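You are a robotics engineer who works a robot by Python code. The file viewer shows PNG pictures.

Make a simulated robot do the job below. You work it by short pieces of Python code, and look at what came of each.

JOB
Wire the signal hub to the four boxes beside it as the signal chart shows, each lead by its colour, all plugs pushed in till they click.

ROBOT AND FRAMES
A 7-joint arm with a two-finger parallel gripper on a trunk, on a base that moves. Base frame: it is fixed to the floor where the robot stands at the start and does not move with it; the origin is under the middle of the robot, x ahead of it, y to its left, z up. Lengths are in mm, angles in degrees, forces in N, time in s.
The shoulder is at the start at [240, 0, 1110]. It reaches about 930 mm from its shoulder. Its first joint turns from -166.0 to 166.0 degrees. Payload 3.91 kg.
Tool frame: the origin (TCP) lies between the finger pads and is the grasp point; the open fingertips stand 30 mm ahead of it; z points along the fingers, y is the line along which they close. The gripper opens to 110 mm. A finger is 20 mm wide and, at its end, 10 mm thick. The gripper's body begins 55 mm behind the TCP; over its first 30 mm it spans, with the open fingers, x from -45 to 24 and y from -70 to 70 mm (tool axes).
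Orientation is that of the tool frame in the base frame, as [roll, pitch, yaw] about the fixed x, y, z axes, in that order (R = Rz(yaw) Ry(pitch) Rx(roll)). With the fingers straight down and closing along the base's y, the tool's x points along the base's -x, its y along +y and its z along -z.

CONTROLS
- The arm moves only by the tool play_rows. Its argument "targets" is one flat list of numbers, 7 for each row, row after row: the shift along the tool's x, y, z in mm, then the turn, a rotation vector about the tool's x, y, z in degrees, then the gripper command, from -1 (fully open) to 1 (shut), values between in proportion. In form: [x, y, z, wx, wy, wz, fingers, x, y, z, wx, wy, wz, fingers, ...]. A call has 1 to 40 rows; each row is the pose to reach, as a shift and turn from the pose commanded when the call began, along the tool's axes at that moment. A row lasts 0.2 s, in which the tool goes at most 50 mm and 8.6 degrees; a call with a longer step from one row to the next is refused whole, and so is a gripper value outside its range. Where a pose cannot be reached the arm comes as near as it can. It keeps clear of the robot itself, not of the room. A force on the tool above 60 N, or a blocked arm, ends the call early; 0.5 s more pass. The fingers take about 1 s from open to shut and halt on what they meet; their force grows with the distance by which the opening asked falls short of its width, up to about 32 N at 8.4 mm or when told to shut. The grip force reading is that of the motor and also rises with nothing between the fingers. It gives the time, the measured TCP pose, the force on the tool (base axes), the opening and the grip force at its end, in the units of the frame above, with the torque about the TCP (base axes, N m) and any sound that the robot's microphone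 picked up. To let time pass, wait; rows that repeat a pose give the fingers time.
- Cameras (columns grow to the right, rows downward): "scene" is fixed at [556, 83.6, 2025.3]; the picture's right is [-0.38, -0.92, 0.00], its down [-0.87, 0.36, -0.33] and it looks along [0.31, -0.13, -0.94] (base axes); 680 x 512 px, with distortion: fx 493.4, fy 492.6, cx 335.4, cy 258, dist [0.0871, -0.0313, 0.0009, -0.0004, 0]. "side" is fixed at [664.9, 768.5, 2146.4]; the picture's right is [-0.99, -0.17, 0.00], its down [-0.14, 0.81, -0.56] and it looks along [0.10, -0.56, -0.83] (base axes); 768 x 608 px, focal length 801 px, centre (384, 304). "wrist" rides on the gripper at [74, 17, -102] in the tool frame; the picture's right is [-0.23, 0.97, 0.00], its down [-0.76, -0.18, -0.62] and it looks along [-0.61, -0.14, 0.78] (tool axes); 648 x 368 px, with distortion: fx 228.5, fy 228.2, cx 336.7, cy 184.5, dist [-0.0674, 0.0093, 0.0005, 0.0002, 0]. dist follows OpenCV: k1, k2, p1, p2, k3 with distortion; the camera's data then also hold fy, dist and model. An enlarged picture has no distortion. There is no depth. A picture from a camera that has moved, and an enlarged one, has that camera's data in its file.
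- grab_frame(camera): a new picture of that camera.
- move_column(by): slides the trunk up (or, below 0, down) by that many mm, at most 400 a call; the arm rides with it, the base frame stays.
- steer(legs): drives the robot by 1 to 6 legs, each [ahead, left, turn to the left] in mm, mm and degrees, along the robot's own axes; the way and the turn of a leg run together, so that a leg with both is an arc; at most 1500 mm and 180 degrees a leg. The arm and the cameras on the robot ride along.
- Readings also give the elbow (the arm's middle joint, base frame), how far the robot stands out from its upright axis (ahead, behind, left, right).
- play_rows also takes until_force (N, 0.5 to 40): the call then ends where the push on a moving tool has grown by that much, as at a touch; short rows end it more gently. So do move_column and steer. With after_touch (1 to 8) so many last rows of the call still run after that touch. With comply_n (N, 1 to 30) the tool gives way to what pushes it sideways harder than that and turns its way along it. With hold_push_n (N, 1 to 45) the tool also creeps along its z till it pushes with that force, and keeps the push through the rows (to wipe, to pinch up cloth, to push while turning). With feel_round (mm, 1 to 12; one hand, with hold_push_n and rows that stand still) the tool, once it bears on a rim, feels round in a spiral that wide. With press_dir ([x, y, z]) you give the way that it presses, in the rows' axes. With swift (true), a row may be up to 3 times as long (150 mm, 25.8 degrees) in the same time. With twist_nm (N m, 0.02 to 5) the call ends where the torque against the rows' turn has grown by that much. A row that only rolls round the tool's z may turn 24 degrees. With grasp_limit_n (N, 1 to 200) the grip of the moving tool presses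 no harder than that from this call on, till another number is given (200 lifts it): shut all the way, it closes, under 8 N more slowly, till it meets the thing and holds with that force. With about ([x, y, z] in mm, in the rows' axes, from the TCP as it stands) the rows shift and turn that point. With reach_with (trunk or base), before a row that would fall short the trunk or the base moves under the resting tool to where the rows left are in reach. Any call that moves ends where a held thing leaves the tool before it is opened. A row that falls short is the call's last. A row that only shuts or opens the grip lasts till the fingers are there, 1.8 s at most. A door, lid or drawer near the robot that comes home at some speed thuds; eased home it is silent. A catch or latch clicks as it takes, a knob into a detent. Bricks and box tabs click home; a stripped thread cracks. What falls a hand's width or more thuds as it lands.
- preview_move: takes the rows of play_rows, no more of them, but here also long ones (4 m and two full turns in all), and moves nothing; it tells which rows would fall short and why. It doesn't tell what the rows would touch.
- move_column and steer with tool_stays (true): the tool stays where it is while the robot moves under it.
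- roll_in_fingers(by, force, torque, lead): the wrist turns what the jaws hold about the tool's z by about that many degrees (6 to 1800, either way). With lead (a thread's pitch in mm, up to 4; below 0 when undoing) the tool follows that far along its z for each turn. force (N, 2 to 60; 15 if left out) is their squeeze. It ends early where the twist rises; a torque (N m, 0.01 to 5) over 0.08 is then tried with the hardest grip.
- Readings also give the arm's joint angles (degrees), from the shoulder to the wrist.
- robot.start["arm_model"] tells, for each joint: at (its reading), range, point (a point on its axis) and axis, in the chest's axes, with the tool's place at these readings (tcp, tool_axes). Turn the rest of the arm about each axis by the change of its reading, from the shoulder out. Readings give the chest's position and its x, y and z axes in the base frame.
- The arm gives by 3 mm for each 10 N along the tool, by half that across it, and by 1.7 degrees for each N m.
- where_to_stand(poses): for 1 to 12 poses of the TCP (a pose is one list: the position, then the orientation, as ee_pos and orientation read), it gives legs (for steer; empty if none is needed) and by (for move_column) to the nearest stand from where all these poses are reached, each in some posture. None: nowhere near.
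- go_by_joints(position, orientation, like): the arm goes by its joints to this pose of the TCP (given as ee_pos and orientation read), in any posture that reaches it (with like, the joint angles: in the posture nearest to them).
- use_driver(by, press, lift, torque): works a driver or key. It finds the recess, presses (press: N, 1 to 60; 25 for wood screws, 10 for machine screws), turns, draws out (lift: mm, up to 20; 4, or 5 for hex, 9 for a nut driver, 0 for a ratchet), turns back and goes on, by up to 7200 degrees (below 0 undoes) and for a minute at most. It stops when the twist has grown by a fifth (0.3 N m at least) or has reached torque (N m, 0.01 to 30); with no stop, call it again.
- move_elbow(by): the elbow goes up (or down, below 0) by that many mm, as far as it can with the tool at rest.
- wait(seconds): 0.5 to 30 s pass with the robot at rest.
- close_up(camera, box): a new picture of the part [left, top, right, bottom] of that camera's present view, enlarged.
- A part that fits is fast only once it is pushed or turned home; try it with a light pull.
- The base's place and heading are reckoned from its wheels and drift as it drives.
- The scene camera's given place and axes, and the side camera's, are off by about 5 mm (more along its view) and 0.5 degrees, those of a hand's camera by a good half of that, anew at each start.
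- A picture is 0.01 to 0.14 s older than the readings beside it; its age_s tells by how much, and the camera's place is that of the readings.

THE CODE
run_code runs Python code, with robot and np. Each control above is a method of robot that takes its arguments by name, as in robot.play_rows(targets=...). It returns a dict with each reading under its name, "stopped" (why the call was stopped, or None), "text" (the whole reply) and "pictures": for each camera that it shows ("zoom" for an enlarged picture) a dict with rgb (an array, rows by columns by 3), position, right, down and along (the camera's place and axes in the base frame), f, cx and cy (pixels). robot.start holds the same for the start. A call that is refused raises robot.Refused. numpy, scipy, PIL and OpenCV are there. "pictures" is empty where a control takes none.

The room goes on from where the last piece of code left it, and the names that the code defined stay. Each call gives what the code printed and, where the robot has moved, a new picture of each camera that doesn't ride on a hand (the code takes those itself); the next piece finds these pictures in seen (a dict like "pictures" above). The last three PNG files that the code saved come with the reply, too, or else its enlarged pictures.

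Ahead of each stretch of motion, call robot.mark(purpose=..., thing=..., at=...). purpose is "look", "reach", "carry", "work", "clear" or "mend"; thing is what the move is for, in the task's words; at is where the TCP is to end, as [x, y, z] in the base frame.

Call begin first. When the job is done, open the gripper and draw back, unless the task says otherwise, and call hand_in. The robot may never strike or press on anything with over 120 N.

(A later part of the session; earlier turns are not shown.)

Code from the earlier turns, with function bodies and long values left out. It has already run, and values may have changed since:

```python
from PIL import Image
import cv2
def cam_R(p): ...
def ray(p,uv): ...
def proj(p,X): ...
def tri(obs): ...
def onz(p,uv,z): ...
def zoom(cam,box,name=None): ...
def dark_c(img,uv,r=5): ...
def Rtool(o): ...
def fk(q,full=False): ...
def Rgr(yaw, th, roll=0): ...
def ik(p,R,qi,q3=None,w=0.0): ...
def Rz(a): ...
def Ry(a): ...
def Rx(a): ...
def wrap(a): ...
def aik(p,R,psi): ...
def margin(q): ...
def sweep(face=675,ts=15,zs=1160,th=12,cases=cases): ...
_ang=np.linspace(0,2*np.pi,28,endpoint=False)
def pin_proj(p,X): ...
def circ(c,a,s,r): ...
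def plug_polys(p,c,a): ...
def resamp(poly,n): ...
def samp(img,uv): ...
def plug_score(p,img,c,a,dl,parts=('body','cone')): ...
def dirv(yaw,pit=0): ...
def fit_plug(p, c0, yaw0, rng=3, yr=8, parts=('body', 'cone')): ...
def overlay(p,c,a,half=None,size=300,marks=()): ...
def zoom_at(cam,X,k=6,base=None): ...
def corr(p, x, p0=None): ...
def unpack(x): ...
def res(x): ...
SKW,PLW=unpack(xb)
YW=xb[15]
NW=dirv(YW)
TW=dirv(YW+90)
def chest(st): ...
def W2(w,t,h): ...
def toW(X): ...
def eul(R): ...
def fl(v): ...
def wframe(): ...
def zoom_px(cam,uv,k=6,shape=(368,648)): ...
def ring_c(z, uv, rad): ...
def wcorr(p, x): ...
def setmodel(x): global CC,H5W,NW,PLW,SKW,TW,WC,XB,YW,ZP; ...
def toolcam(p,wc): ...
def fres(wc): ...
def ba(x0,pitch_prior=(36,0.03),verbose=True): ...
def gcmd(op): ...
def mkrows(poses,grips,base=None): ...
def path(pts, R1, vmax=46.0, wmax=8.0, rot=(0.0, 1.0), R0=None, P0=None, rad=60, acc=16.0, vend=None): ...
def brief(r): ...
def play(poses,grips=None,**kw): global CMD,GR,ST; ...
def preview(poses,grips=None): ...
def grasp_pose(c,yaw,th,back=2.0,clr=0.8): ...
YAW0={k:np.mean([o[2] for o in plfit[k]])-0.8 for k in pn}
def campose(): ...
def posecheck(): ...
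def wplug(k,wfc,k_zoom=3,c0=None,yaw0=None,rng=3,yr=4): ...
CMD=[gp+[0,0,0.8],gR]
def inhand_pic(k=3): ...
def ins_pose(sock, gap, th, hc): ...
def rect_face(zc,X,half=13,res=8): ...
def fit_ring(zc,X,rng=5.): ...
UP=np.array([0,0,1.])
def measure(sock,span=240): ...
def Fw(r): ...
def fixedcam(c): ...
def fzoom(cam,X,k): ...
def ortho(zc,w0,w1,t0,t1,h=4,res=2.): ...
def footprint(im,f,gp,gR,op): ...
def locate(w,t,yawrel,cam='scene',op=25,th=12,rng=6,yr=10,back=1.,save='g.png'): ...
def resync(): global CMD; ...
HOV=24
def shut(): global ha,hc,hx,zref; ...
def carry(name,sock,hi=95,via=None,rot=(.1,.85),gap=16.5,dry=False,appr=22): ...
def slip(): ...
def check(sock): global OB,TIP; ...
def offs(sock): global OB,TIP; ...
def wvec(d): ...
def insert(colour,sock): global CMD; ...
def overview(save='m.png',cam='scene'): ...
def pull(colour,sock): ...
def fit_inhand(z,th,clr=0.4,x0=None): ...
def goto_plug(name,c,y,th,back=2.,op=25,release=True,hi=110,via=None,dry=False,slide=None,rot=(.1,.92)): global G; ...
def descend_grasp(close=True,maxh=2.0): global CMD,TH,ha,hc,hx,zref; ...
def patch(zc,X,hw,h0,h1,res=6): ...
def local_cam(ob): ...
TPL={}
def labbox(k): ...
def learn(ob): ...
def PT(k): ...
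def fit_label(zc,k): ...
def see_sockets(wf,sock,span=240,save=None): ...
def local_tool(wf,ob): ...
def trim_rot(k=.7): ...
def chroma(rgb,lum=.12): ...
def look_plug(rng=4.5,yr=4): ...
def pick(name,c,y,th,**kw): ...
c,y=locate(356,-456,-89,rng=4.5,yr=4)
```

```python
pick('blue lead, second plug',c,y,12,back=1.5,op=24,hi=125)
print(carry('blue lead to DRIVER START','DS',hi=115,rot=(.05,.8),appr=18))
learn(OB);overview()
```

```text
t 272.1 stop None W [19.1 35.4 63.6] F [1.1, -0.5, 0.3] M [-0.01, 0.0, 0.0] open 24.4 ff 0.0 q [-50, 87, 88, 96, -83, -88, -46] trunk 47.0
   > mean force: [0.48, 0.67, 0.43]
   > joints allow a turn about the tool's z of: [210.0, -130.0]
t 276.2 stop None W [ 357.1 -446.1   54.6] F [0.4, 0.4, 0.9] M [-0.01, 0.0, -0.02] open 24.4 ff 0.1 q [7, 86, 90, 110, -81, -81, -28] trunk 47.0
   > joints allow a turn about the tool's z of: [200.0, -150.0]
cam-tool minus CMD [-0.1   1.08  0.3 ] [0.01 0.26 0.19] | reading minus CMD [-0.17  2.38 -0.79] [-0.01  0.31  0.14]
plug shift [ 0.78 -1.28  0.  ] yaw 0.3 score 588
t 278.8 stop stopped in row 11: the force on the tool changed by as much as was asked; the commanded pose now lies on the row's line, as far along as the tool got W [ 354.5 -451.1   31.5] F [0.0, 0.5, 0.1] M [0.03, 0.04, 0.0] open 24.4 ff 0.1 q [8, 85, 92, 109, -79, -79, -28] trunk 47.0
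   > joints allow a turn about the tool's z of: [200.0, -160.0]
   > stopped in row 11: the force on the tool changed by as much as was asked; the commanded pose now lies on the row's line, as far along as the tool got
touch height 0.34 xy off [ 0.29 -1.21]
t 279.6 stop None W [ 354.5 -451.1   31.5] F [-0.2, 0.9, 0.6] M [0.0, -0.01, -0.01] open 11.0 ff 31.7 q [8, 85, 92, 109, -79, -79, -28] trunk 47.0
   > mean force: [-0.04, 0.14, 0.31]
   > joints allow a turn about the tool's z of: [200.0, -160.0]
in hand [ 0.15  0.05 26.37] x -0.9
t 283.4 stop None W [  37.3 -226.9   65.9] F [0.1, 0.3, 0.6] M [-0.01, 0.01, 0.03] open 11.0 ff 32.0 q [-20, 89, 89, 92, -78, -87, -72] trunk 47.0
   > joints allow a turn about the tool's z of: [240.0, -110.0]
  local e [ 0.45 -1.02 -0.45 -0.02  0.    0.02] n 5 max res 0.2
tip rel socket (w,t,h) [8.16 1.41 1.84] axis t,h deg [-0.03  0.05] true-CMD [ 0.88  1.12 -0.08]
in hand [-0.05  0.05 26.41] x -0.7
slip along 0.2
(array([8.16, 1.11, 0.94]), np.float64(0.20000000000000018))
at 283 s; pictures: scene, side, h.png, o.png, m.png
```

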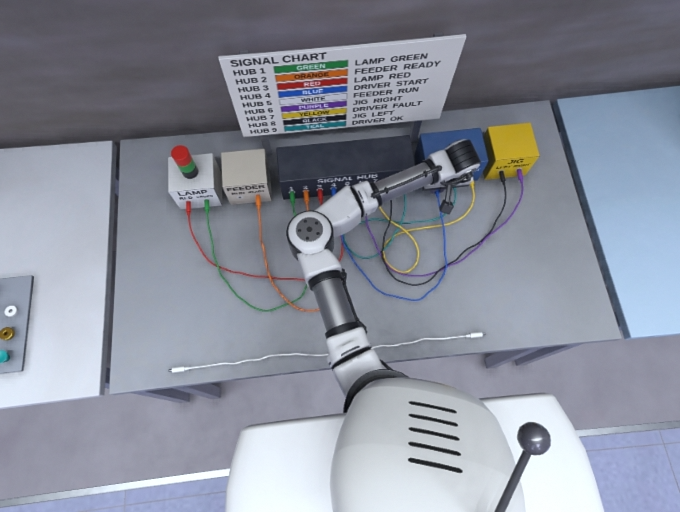

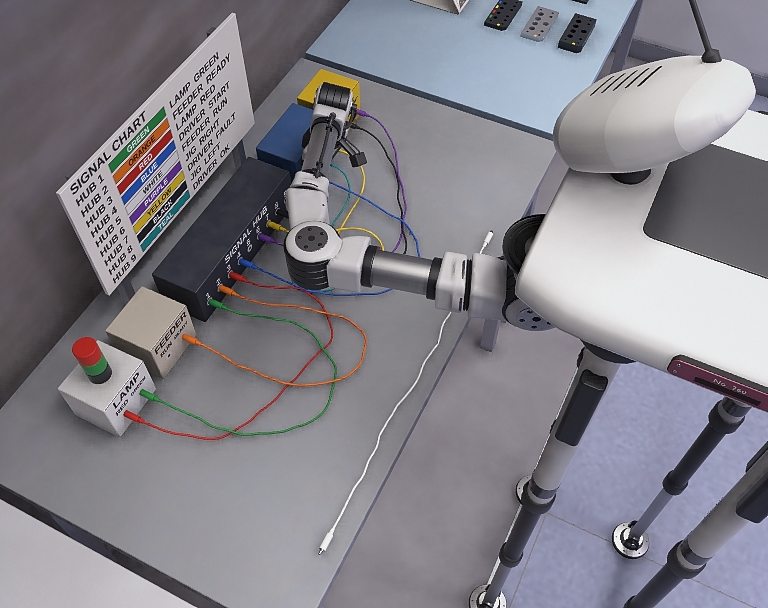

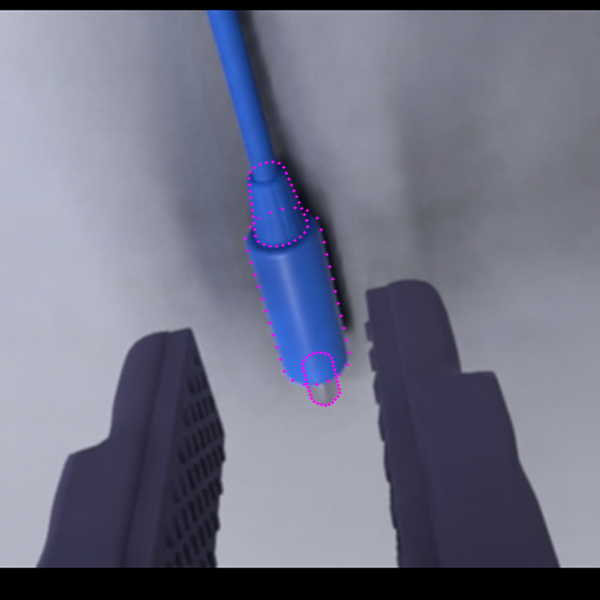

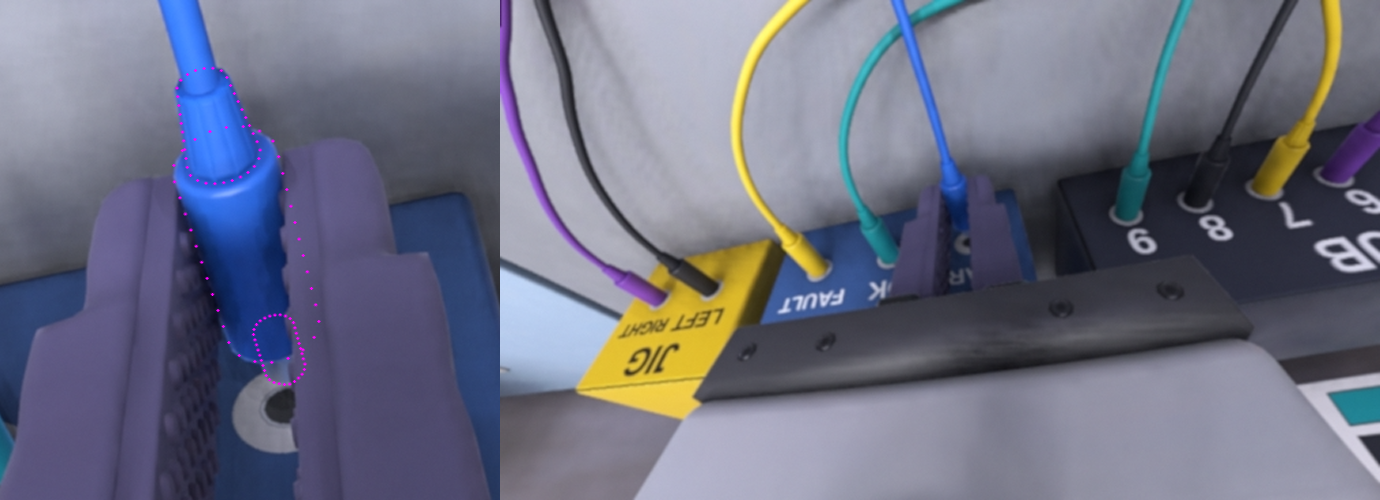

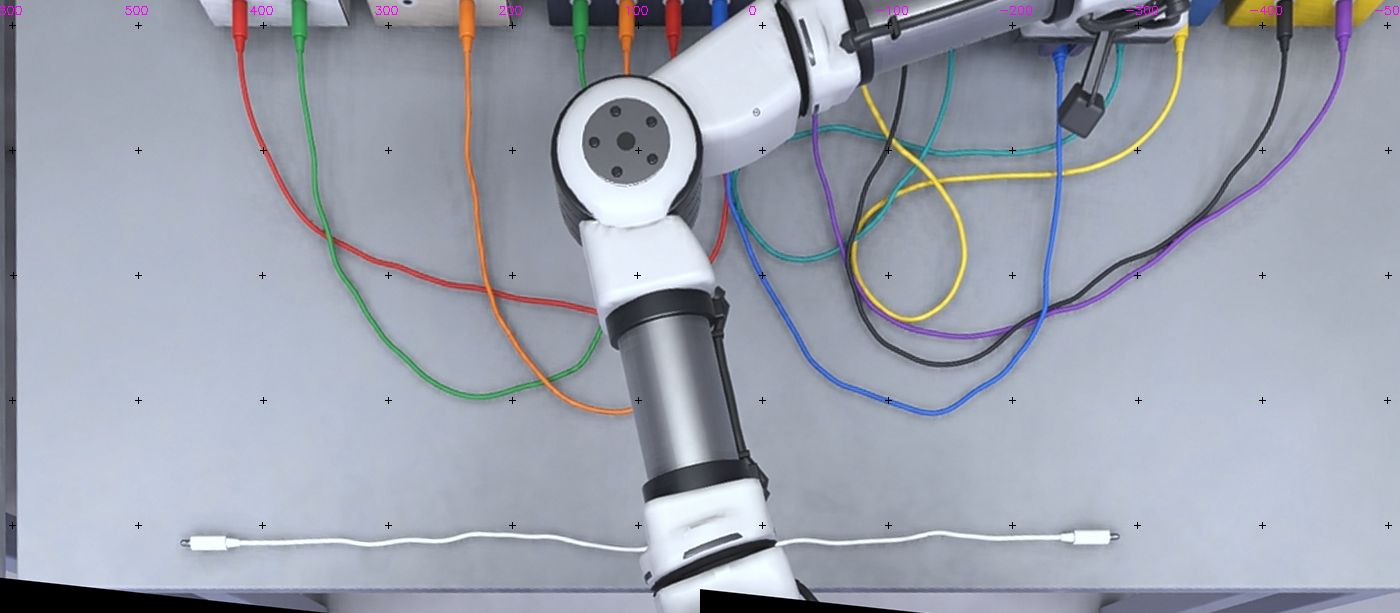

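```python
print(insert('blue','DS'));learn(OB)
w,t,_=toW(PLW['white_R']);c,y=locate(w,t,-89.5,rng=3,yr=3)
goto_plug('white lead, right plug',c,y,6,back=2,op=24,hi=120,dry=True)
```

```text
t 284.1 stop None W [  30.8 -230.4   66.4] F [0.3, -0.6, 0.1] M [0.02, 0.0, -0.03] open 11.0 ff 31.6 q [-20, 89, 89, 91, -78, -87, -71] trunk 47.0
   > joints allow a turn about the tool's z of: [240.0, -110.0]
  local e [-0.44 -0.45 -0.08 -0.    0.04  0.02] n 5 max res 0.2
tip rel socket (w,t,h) [ 2.15 -0.49  1.71] axis t,h deg [-0.09  0.01] true-CMD [0.61 0.36 0.75]
at mouth [ 2.15 -0.79  0.81]
t 287.0 stop stopped in row 10: the force on the tool changed by as much as was asked; the commanded pose now lies on the row's line, as far along as the tool got W [  19.2 -228.1   65.6] F [-3.7, 2.0, -0.8] M [0.11, 0.06, 0.02] open 11.0 ff 31.3 q [-18, 88, 89, 88, -78, -87, -69] trunk 49.0
   > joints allow a turn about the tool's z of: [240.0, -120.0]
   > heard: snap
   > stopped in row 10: the force on the tool changed by as much as was asked; the commanded pose now lies on the row's line, as far along as the tool got
  local e [-1.48 -0.84 -1.18 -0.01  0.04  0.02] n 4 max res 0.2
tip rel socket (w,t,h) [-8.61  0.31  0.96] axis t,h deg [-0.04 -0.63] true-CMD [ 0.46 -1.03  0.57]
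pushed [-8.61  0.01  0.06] [-4.12  0.82 -0.8 ] snap True
t 288.6 stop stopped in row 5: the force on the tool changed by as much as was asked; the commanded pose now lies on the row's line, as far along as the tool got W [  19.4 -228.1   65.4] F [0.3, -0.3, 0.0] M [0.02, 0.02, 0.0] open 11.0 ff 32.2 q [-19, 88, 89, 88, -77, -87, -70] trunk 49.0
   > joints allow a turn about the tool's z of: [240.0, -120.0]
   > stopped in row 5: the force on the tool changed by as much as was asked; the commanded pose now lies on the row's line, as far along as the tool got
  local e [-0.24 -0.67 -0.86 -0.02 -0.   -0.04] n 5 max res 0.2
tip rel socket (w,t,h) [-8.61  0.3   1.  ] axis t,h deg [-0.02 -0.04] true-CMD [ 0.5  -1.06  0.52]
after pull [-8.61 -0.    0.1 ] [ 0.37 -0.2   0.  ] held True
True
plug at w,t 410.0 -261.8 yaw rel -89.6 score 932
16 [[20, -229, 71], [25, -229, 88], [44, -230, 109], [77, -232, 119], [112, -235, 120], [147, -237, 120], [182, -240, 120], [216, -242, 120], [251, -245, 120], [286, -248, 120], [321, -250, 120], [355, -253, 116], [386, -255, 100], [403, -256, 77], [408, -257, 60], [410, -257, 55]]
every row is in reach
at 289 s; pictures: scene, side, g.png
```

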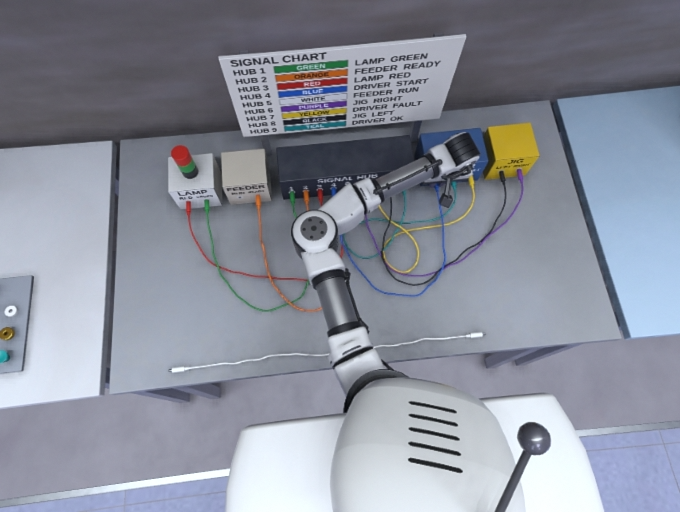

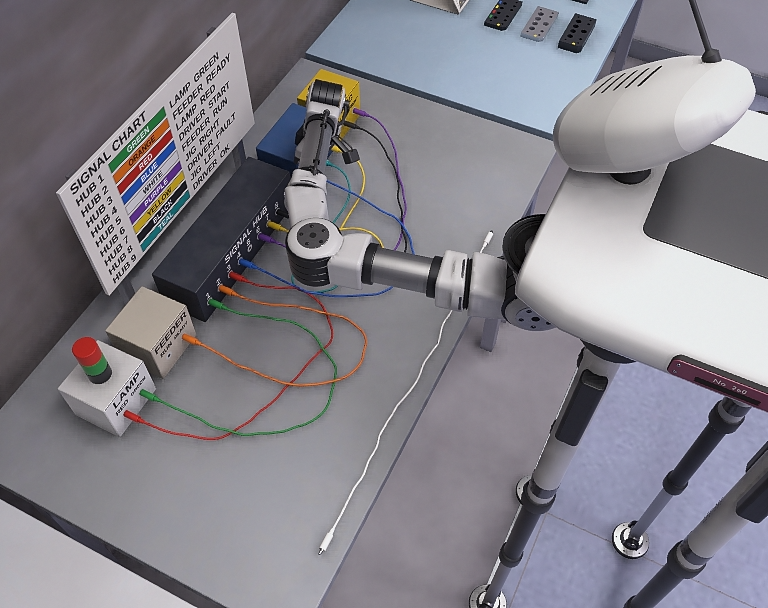

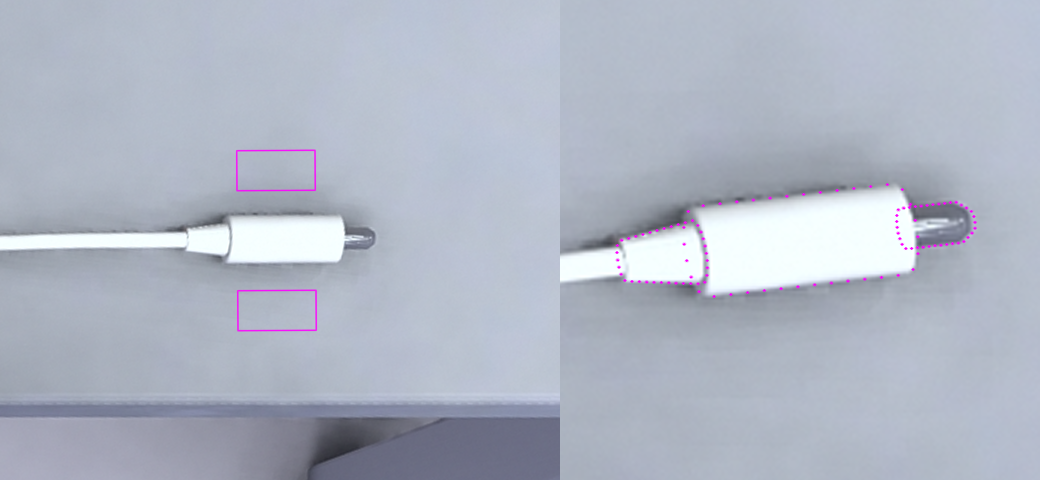

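```python
pick('white lead, right plug',c,y,6,back=2.,op=24,hi=120)
print(carry('white lead to HUB 5','H5',hi=112,via=[W2(255,-185,122)],rot=(.05,.75),appr=15))
learn(OB);overview()
```

```text
t 289.3 stop None W [  18.7 -230.8   65.8] F [0.2, -0.1, -0.8] M [-0.01, 0.02, 0.03] open 24.8 ff 0.1 q [-18, 88, 89, 88, -77, -87, -70] trunk 49.0
   > mean force: [0.12, 0.93, -0.02]
   > joints allow a turn about the tool's z of: [240.0, -120.0]
t 292.9 stop None W [ 410.7 -257.2   54.1] F [-0.4, -0.2, 0.9] M [0.0, 0.01, -0.04] open 24.8 ff 0.1 q [-15, 86, 90, 143, -84, -88, -38] trunk 49.0
   > joints allow a turn about the tool's z of: [210.0, -140.0]
cam-tool minus CMD [ 0.14 -0.94  0.44] [-0.12 -0.09 -0.09] | reading minus CMD [-0.79 -0.3  -0.74] [-0.12 -0.07  0.02]
plug shift [ 0.79 -1.31  0.  ] yaw 0.2 score 882
t 295.5 stop stopped in row 10: the force on the tool changed by as much as was asked; the commanded pose now lies on the row's line, as far along as the tool got W [ 410.3 -256.2   30.5] F [0.0, -0.3, 0.6] M [0.02, 0.03, 0.01] open 24.7 ff 0.1 q [-15, 85, 95, 143, -79, -86, -38] trunk 49.0
   > joints allow a turn about the tool's z of: [210.0, -140.0]
   > stopped in row 10: the force on the tool changed by as much as was asked; the commanded pose now lies on the row's line, as far along as the tool got
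touch height 0.48 xy off [-0.77  0.29]
t 296.3 stop None W [ 410.3 -256.2   30.5] F [0.4, -0.3, 0.2] M [0.02, 0.01, 0.02] open 10.7 ff 32.1 q [-15, 85, 95, 143, -79, -86, -38] trunk 49.0
   > mean force: [-0.04, 0.05, 0.3]
   > joints allow a turn about the tool's z of: [210.0, -140.0]
in hand [-2.47  0.05 25.68] x 2.0
t 300.6 stop None W [36.1  0.3 64.3] F [0.0, -0.4, 0.3] M [-0.02, 0.01, -0.01] open 10.7 ff 32.3 q [-49, 86, 87, 100, -82, -90, -51] trunk 49.0
   > joints allow a turn about the tool's z of: [220.0, -130.0]
  local e [-0.06 -0.41  0.47 -0.01  0.   -0.01] n 6 max res 0.2
tip rel socket (w,t,h) [ 7.37 -0.3   1.16] axis t,h deg [-0.12  0.09] true-CMD [ 0.11 -0.45 -0.78]
in hand [-2.66  0.05 25.7 ] x 2.2
slip along 0.2
(array([ 7.37, -0.6 ,  0.26]), np.float64(0.20000000000000018))
at 301 s; pictures: scene, side, h.png, o.png, m.png
```

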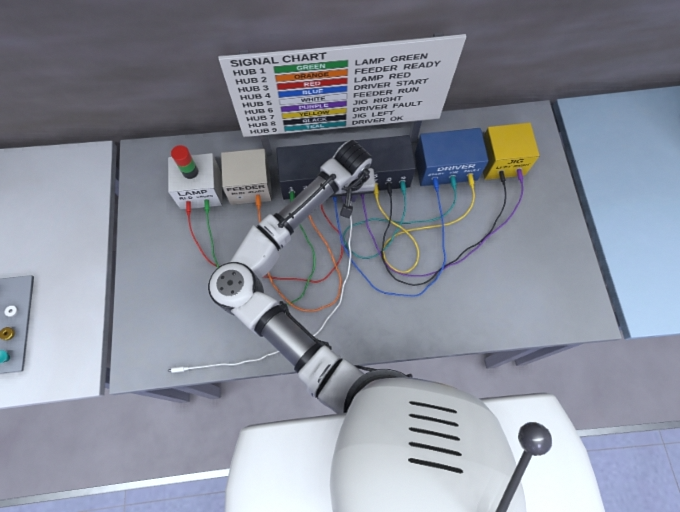

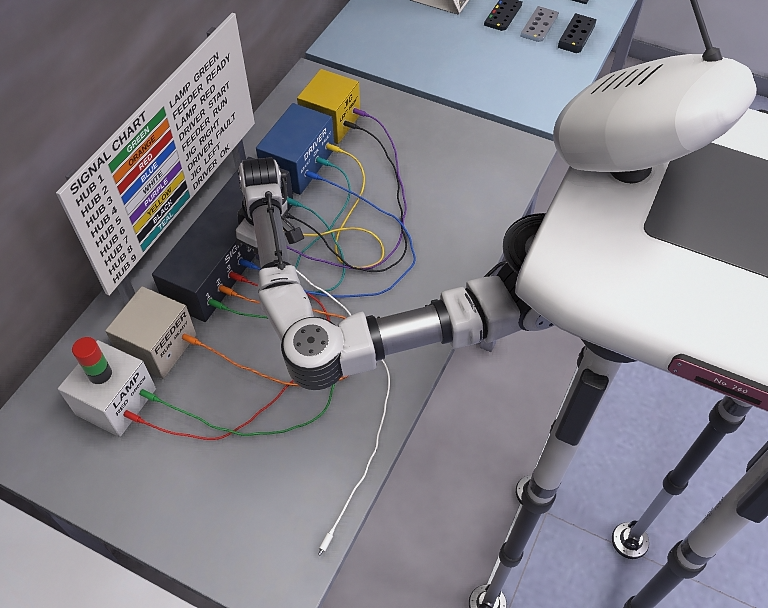

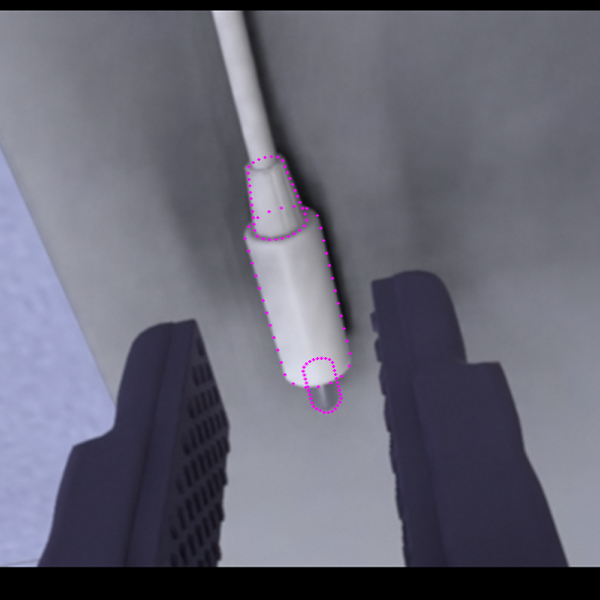

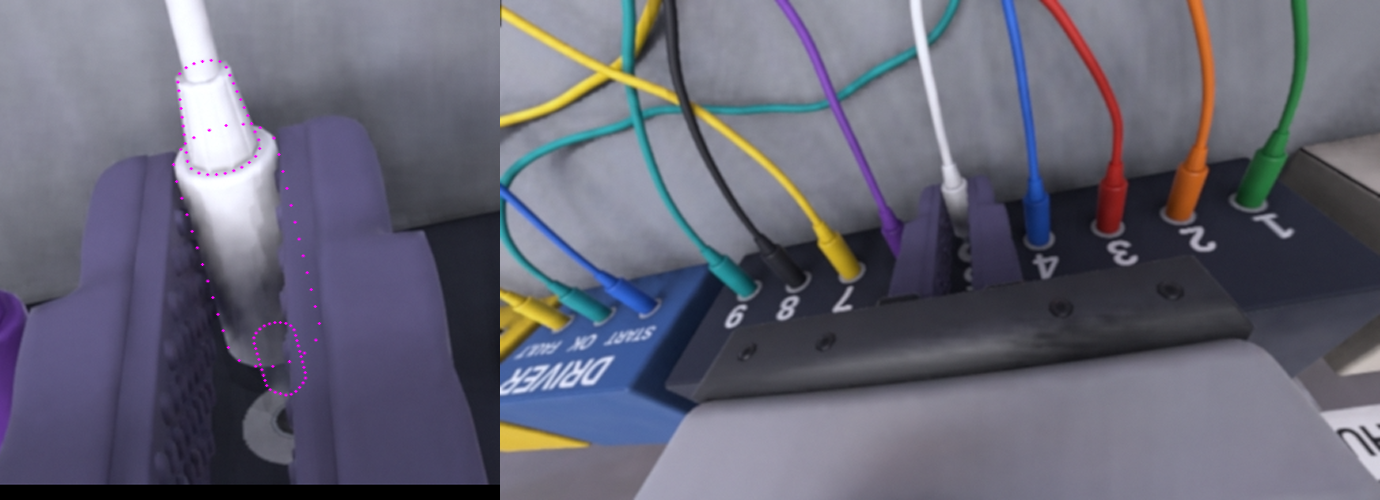

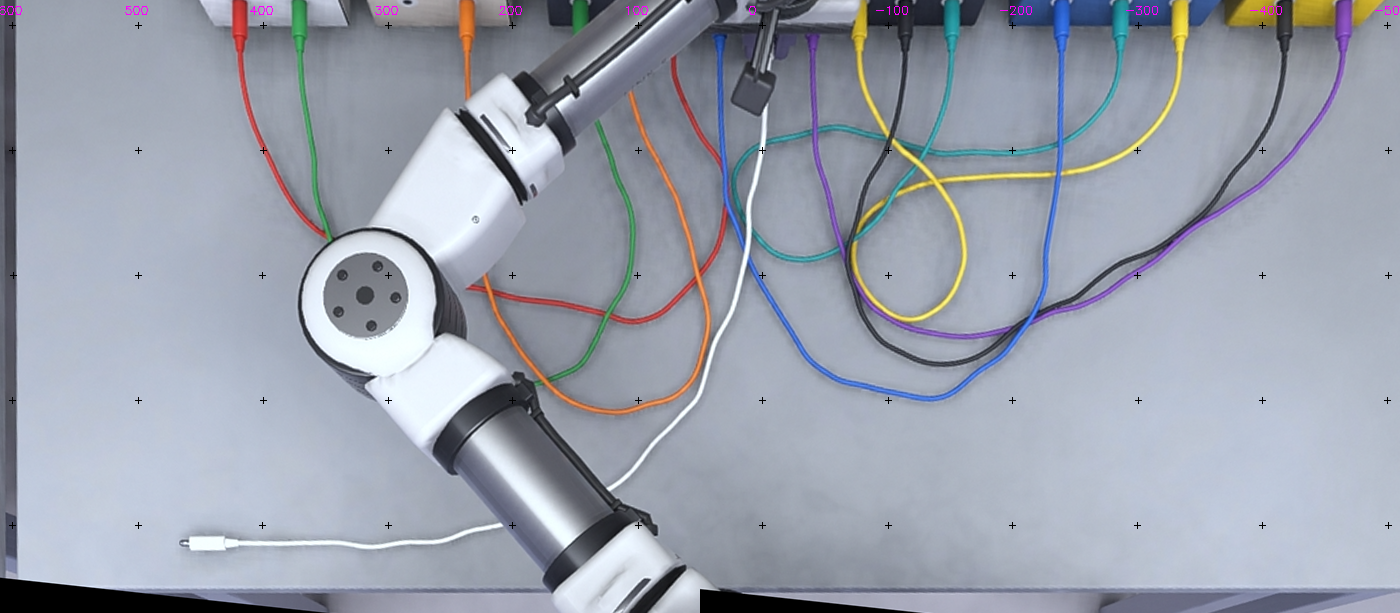

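```python
print(insert('white','H5'));learn(OB);print(list(TPL))
c,y=locate(415,442,90,rng=4.5,yr=3)
goto_plug('white lead, second plug',c,y,12,back=2,op=24,hi=120,dry=True)
```

```text
t 301.2 stop None W [30.  -0.9 63.7] F [0.1, 0.0, -0.1] M [-0.05, -0.01, 0.0] open 10.7 ff 31.9 q [-48, 86, 87, 99, -82, -90, -50] trunk 49.0
   > joints allow a turn about the tool's z of: [220.0, -130.0]
  local e [ 0.59 -1.51  0.43 -0.03 -0.   -0.04] n 6 max res 0.3
tip rel socket (w,t,h) [ 2.06 -0.64  1.08] axis t,h deg [-0.11  0.06] true-CMD [-0.25 -1.39 -0.59]
at mouth [ 2.06 -0.94  0.18]
t 303.6 stop None W [18.8  0.5 64.3] F [-11.0, 0.0, 1.8] M [0.02, 0.24, -0.01] open 10.7 ff 32.1 q [-46, 86, 86, 96, -82, -90, -48] trunk 49.0
   > joints allow a turn about the tool's z of: [220.0, -130.0]
   > heard: snap
  local e [ 0.11 -1.43 -1.03 -0.03  0.04 -0.05] n 6 max res 0.4
tip rel socket (w,t,h) [-8.78  0.18  1.02] axis t,h deg [-0.31 -0.49] true-CMD [ 3.32 -1.19 -0.23]
pushed [-8.78 -0.12  0.12] [-10.51  -3.23   1.8 ] snap True
t 305.4 stop stopped in row 7: the force on the tool changed by as much as was asked; the commanded pose now lies on the row's line, as far along as the tool got W [19.1  0.4 64.1] F [0.3, -1.3, 0.6] M [-0.05, -0.01, -0.04] open 10.7 ff 31.8 q [-47, 86, 86, 96, -82, -90, -49] trunk 47.0
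   > joints allow a turn about the tool's z of: [220.0, -130.0]
   > stopped in row 7: the force on the tool changed by as much as was asked; the commanded pose now lies on the row's line, as far along as the tool got
  local e [-1.52 -0.18 -0.91  0.01  0.05  0.04] n 6 max res 0.2
tip rel socket (w,t,h) [-8.78  0.19  1.07] axis t,h deg [-0.15  0.18] true-CMD [ 0.53 -0.08  1.23]
after pull [-8.78 -0.11  0.17] [ 0.67 -1.15  0.6 ] held True
True
['H4', 'H5', 'H6', 'H7', 'H8', 'DS', 'DOK', 'DF', 'JL', 'JR', 'H1', 'H2', 'FRDY', 'FRUN']
plug at w,t 414.8 442.7 yaw rel 90.3 score 928
18 [[20, 1, 72], [26, 3, 92], [46, 22, 114], [75, 53, 120], [104, 86, 120], [133, 118, 120], [162, 151, 120], [191, 183, 120], [220, 216, 120], [248, 248, 120], [277, 280, 120], [306, 313, 120], [335, 345, 120], [364, 378, 119], [391, 408, 108], [408, 427, 83], [413, 433, 62], [415, 434, 55]]
would fall short: row 15, 16, 17, 18 (row 15: the arm would meet the robot's body; short by 29.0 mm and 4.0 degrees; another posture of the arm reaches the last pose; with reach_with the robot looks for a place from which the rows are in reach)
at 305 s; pictures: scene, side, g.png
```

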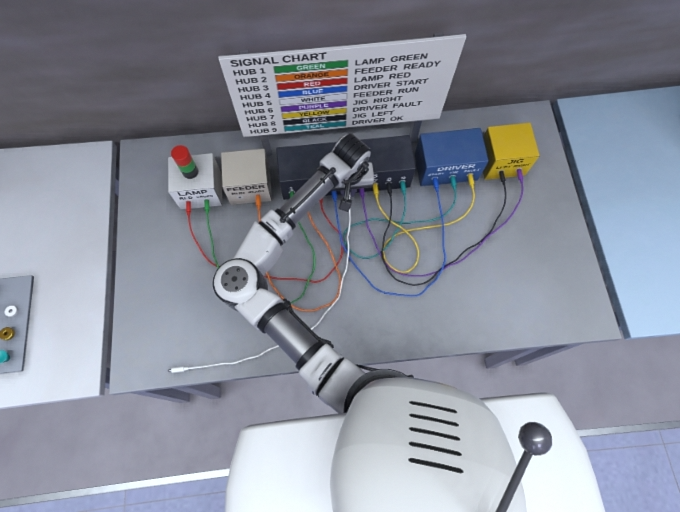

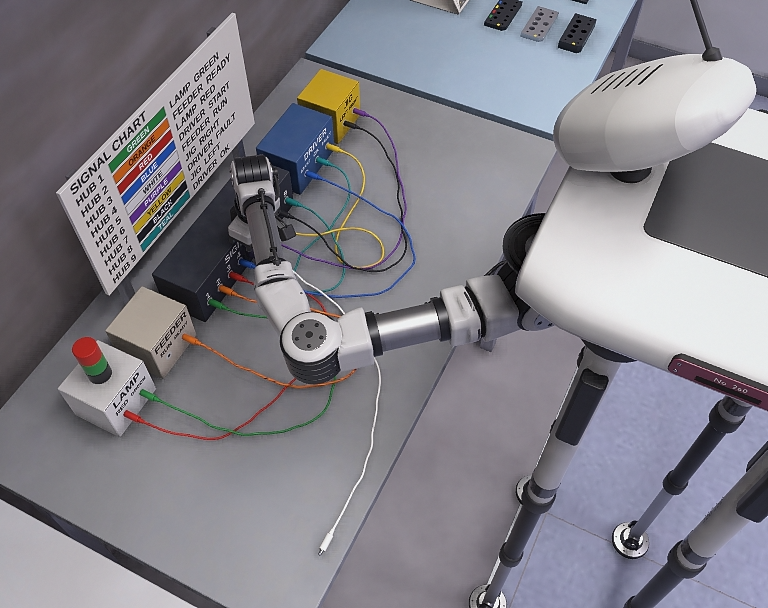

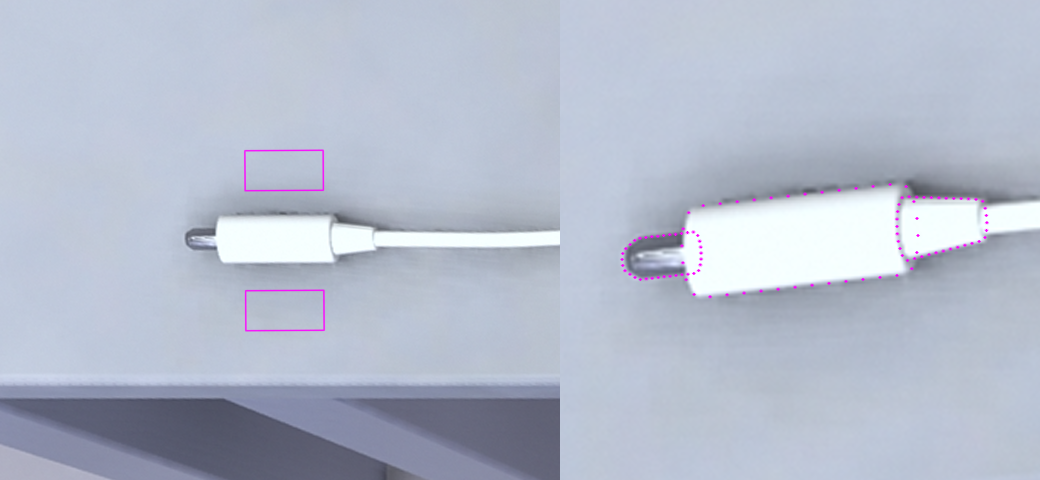

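```python
for th in (6,2,0):
    gp,gR=grasp_pose(c,y,th,2,clr=0);a=toW(CMD[0]);b=toW(gp)
    for via in ([],[W2(250,400,120)]):
        ps=path([W2(a[0]+10,a[1],120)]+via+[W2(b[0]-12,b[1],110),gp+UP*24],gR,rot=(.1,.8),rad=70)+[(gp,gR)]
        print(th,len(via),robot.preview_move(targets=mkrows(ps,[.5]*len(ps)))['text'])
gp,gR=grasp_pose(c,y,10,2,clr=0);pp,pR=ins_pose('FRUN',0,10,np.array([-2,0,26.5]))
print(robot.where_to_stand(poses=[fl(gp)+eul(gR),fl(pp)+eul(pR)])['text'])
```

```text
6 0 would fall short: row 16, 17, 18, 19, 20 (row 16: the arm would meet the robot's body; short by 17.0 mm and 0.0 degrees; another posture of the arm reaches the last pose; with reach_with the robot looks for a place from which the rows are in reach)
6 1 would fall short: row 17, 18, 19, 20 (row 17: the arm would meet the robot's body; short by 32.0 mm and 0.0 degrees; another posture of the arm reaches the last pose; with reach_with the robot looks for a place from which the rows are in reach)
2 0 would fall short: row 16, 17, 18, 19, 20 (row 16: the arm would meet the robot's body; short by 8.0 mm and 0.0 degrees; another posture of the arm reaches the last pose; with reach_with the robot looks for a place from which the rows are in reach)
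2 1 would fall short: row 17, 18, 19, 20 (row 17: the arm would meet the robot's body; short by 23.0 mm and 0.0 degrees; another posture of the arm reaches the last pose; with reach_with the robot looks for a place from which the rows are in reach)
0 0 would fall short: row 16, 17, 18, 19, 20 (row 16: the arm would meet the robot's body; short by 8.0 mm and 0.0 degrees; another posture of the arm reaches the last pose; with reach_with the robot looks for a place from which the rows are in reach)
0 1 would fall short: row 17, 18, 19, 20 (row 17: the arm would meet the robot's body; short by 22.0 mm and 0.0 degrees; another posture of the arm reaches the last pose; with reach_with the robot looks for a place from which the rows are in reach)
legs: []
by: 0.0
at 305 s; pictures: scene, side
```

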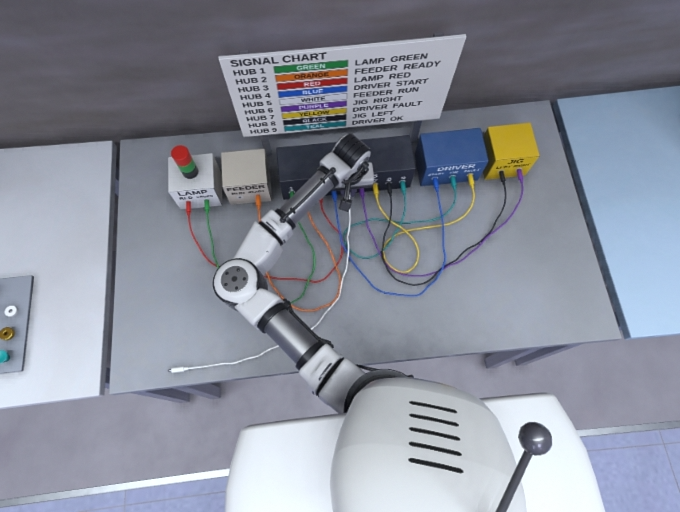

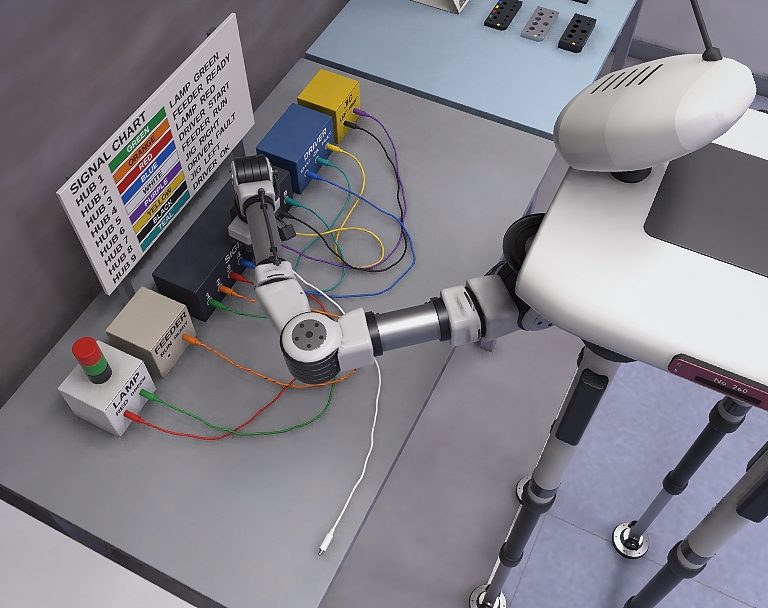

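```python
th=10;gp,gR=grasp_pose(c,y,th,2,clr=0);a=toW(CMD[0]);b=toW(gp)
end=W2(b[0]-70,b[1],105)
ps=path([W2(a[0]+10,a[1],122),end],gR,rot=(.1,.95),rad=70)
pr=robot.preview_move(targets=mkrows(ps+[(gp+NW*70,gR)],[.5]*(len(ps)+1)))['text'];print(pr)
assert 'every row is in reach' in pr
robot.mark(purpose='clear',thing='let go of the seated plug',at=fl(CMD[0]))
r=play([(CMD[0].copy(),CMD[1])],gcmd(24));assert r['opening']>18
robot.mark(purpose='reach',thing='white lead, second plug',at=fl(gp))
r=play(ps,gcmd(24));assert not r['stopped']
r=robot.steer(legs=[[-70.,0.,0.]]);ST=r;brief(r);print(r['robot x, y, heading'])
resync();trim_rot(1.)
G=dict(c=c,y=y,th=th,back=2.,op=24,name='white lead, second plug',slide=np.zeros(3))
ps=path([gp+UP*HOV],gR,acc=12)
pr=robot.preview_move(targets=mkrows(ps+[(gp,gR)],[.5]*(len(ps)+1)))['text'];print(pr)
assert 'every row is in reach' in pr
r=play(ps,gcmd(24));look_plug(rng=7.5)
CMD[0][2]+=G['dz']*.8;trim_rot()
```

```text
every row is in reach
t 305.9 stop None W [19.5  2.8 65.4] F [-0.7, -0.4, -1.2] M [-0.01, 0.0, -0.02] open 24.9 ff 0.1 q [-47, 86, 86, 96, -82, -90, -49] trunk 47.0
   > mean force: [-0.07, -0.77, -0.36]
   > joints allow a turn about the tool's z of: [220.0, -130.0]
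t 309.6 stop None W [346.1 437.2 106.1] F [-0.6, -0.4, -0.7] M [0.0, -0.02, -0.04] open 24.9 ff 0.1 q [-116, 85, 82, 114, -78, -99, -86] trunk 47.0
   > joints allow a turn about the tool's z of: [260.0, -90.0]
t 310.9 stop None W [415.7 436.5 107. ] F [-0.1, 0.1, -1.1] M [0.0, 0.02, 0.0] open 24.9 ff 0.0 q [-116, 85, 82, 114, -78, -99, -86] trunk 43.0
[254.3, 94.2, -17.0]
every row is in reach
t 312.3 stop None W [415.3 434.9  54. ] F [-0.6, 0.0, 1.2] M [-0.02, 0.02, -0.01] open 24.9 ff 0.2 q [-116, 82, 87, 114, -74, -96, -86] trunk 43.0
   > joints allow a turn about the tool's z of: [260.0, -90.0]
cam-tool minus CMD [-0.43 -0.19  0.01] [ 0.08 -0.06 -0.06] | reading minus CMD [-0.67 -0.42 -1.24] [ 0.19 -0.06 -0.16]
plug shift [0.35 1.88 0.  ] yaw 0.1 score 869
at 312 s; pictures: scene, side, h.png
```

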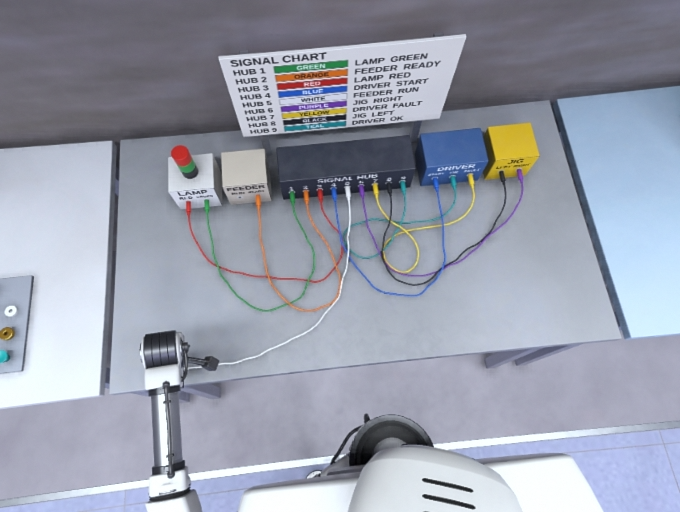

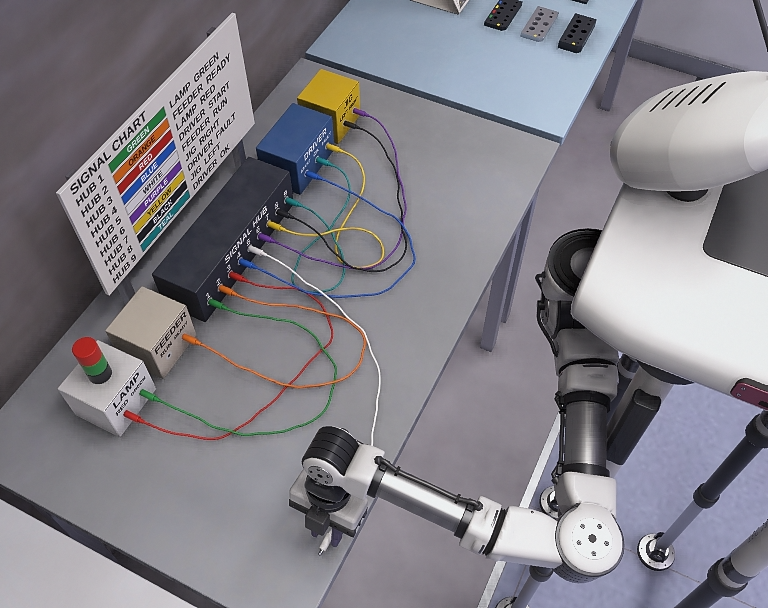

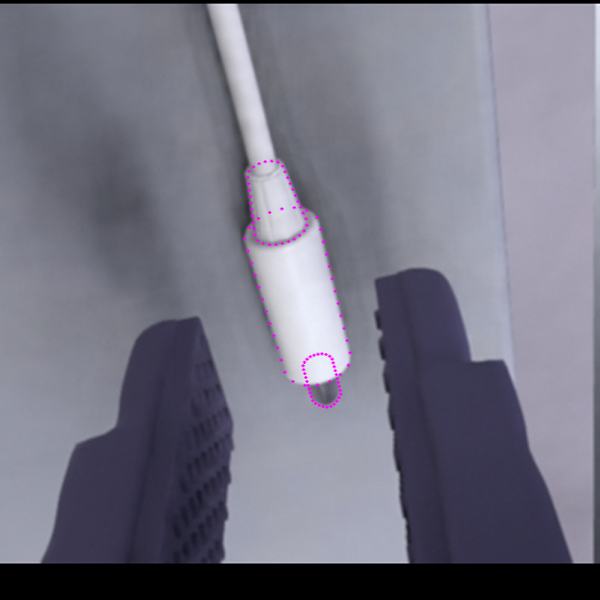

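```python
VERB=True
assert descend_grasp()
print(carry('white lead to FEEDER RUN','FRUN',hi=112,rot=(.05,.75),appr=18,gap=18))
overview()
```

```text
t 314.8 stop stopped in row 10: the force on the tool changed by as much as was asked; the commanded pose now lies on the row's line, as far along as the tool got W [415.2 438.5  31.1] F [1.0, -0.4, 0.6] M [0.0, -0.01, 0.03] open 24.9 ff 0.0 q [-117, 80, 89, 114, -71, -94, -86] trunk 46.0
   > joints allow a turn about the tool's z of: [260.0, -90.0]
   > stopped in row 10: the force on the tool changed by as much as was asked; the commanded pose now lies on the row's line, as far along as the tool got
touch height 0.57 xy off [-0.72  0.8 ]
t 315.5 stop None W [415.1 438.5  31.1] F [0.4, 0.8, 0.0] M [-0.01, 0.02, -0.03] open 10.5 ff 32.1 q [-117, 80, 89, 114, -71, -94, -86] trunk 46.0
   > mean force: [-0.08, -0.01, 0.35]
   > joints allow a turn about the tool's z of: [260.0, -90.0]
in hand [-0.87  0.05 26.23] x 0.2
t 319.7 stop None W [ 37.6 278.5  66.3] F [0.1, -0.4, 0.2] M [-0.01, -0.01, 0.0] open 10.5 ff 32.6 q [-60, 85, 83, 70, -81, -85, -10] trunk 46.0
   > joints allow a turn about the tool's z of: [180.0, -160.0]
lH1:1.1,-0.6 | lH2:1.0,-0.6
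  local e [-0.67  0.5  -0.47  0.02  0.03  0.01] n 2 max res 0.2
tip rel socket (w,t,h) [ 8.79 -0.73  2.11] axis t,h deg [ 0.   -0.23] true-CMD [-0.11 -0.92  0.32]
in hand [-1.06  0.05 26.26] x 0.4
slip along 0.2
(array([ 8.79, -1.03,  1.21]), np.float64(0.20000000000000018))
at 320 s; pictures: scene, side, o.png, m.png
```

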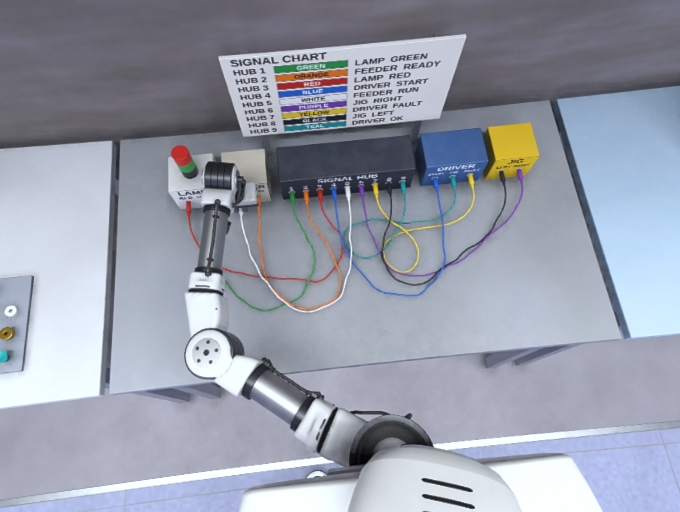

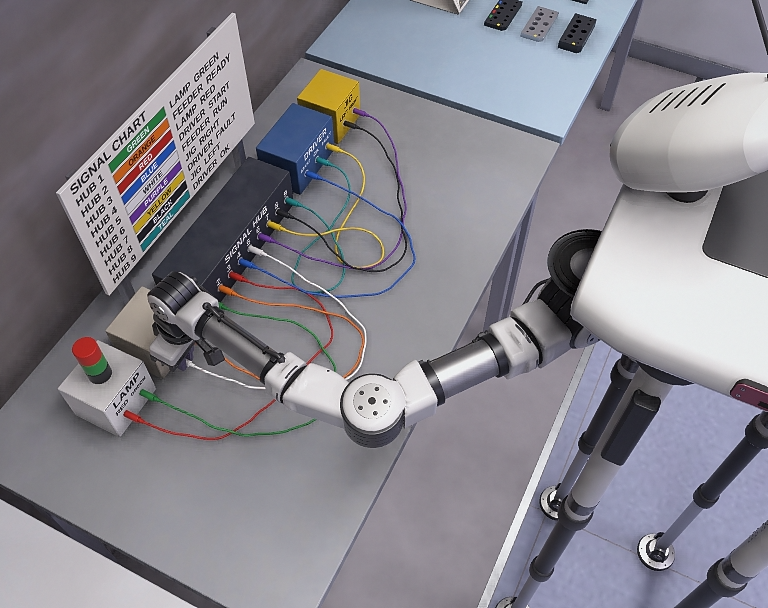

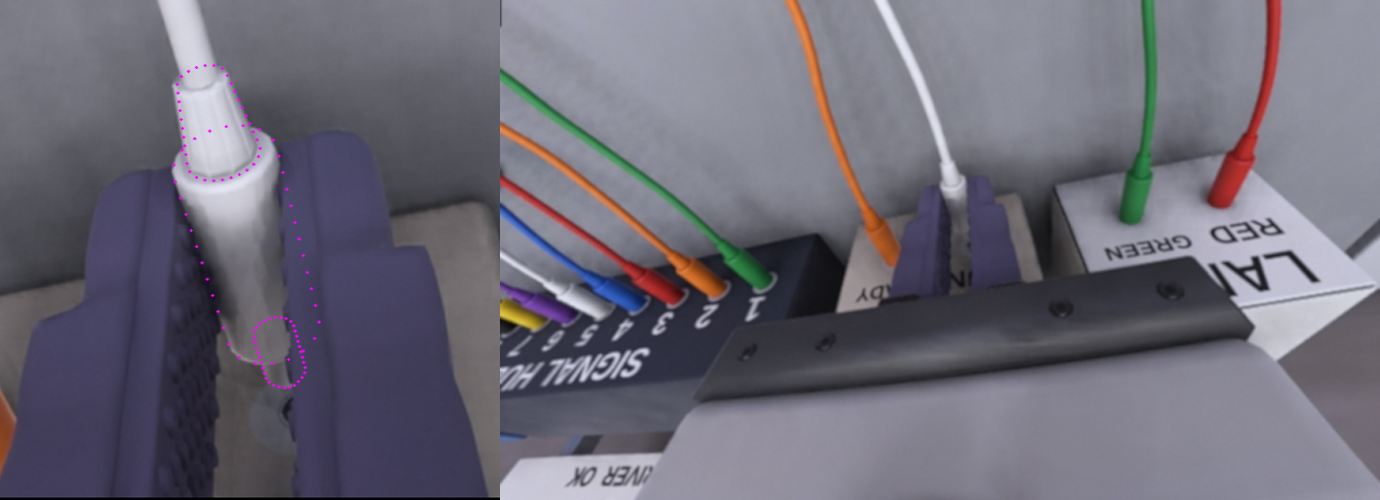

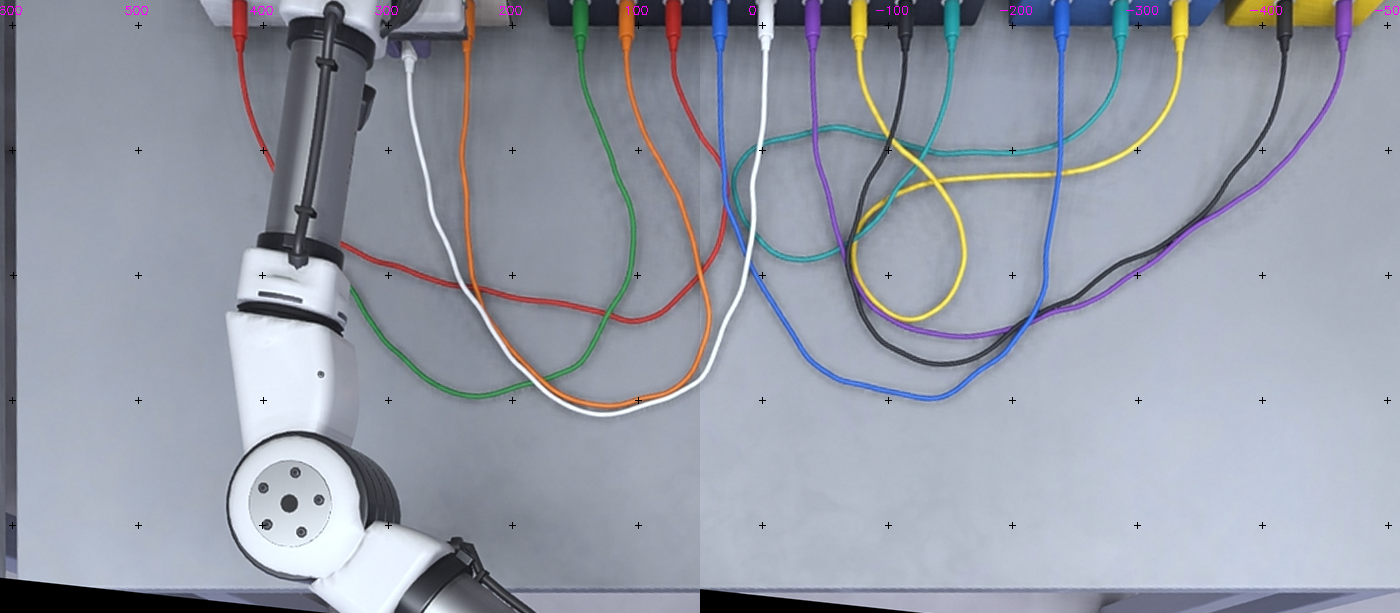

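```python
def ringcheck(sock):
    tip,Pt,Rt,ob=measure(sock)
    z=zoom_px('wrist',(345,178),6);q=toolcam(z,WC)
    im=(255*np.clip(z['rgb']/160.,0,1)**0.8).astype(np.uint8);k=3;im=cv2.resize(im,None,fx=k,fy=k,interpolation=cv2.INTER_CUBIC)
    for rad in(3.17,8):
        X=SKW[sock]+rad*(np.outer(np.cos(_ang),TW)+np.outer(np.sin(_ang),UP))
        for u in (pin_proj(q,(X-Pt)@Rt)+.5)*k-.5: cv2.circle(im,tuple(np.round(u).astype(int)),2,(0,255,0),-1)
    Image.fromarray(im[150:950,570:1370]).save('o.png')
ringcheck('FRUN')
```

```text
lH1:1.1,-0.6 | lH2:1.0,-0.6
  local e [-0.67  0.5  -0.47  0.02  0.03  0.01] n 2 max res 0.2
tip rel socket (w,t,h) [ 8.79 -0.73  2.11] axis t,h deg [ 0.   -0.23] true-CMD [-0.11 -0.92  0.32]
at 320 s; pictures: o.png
```

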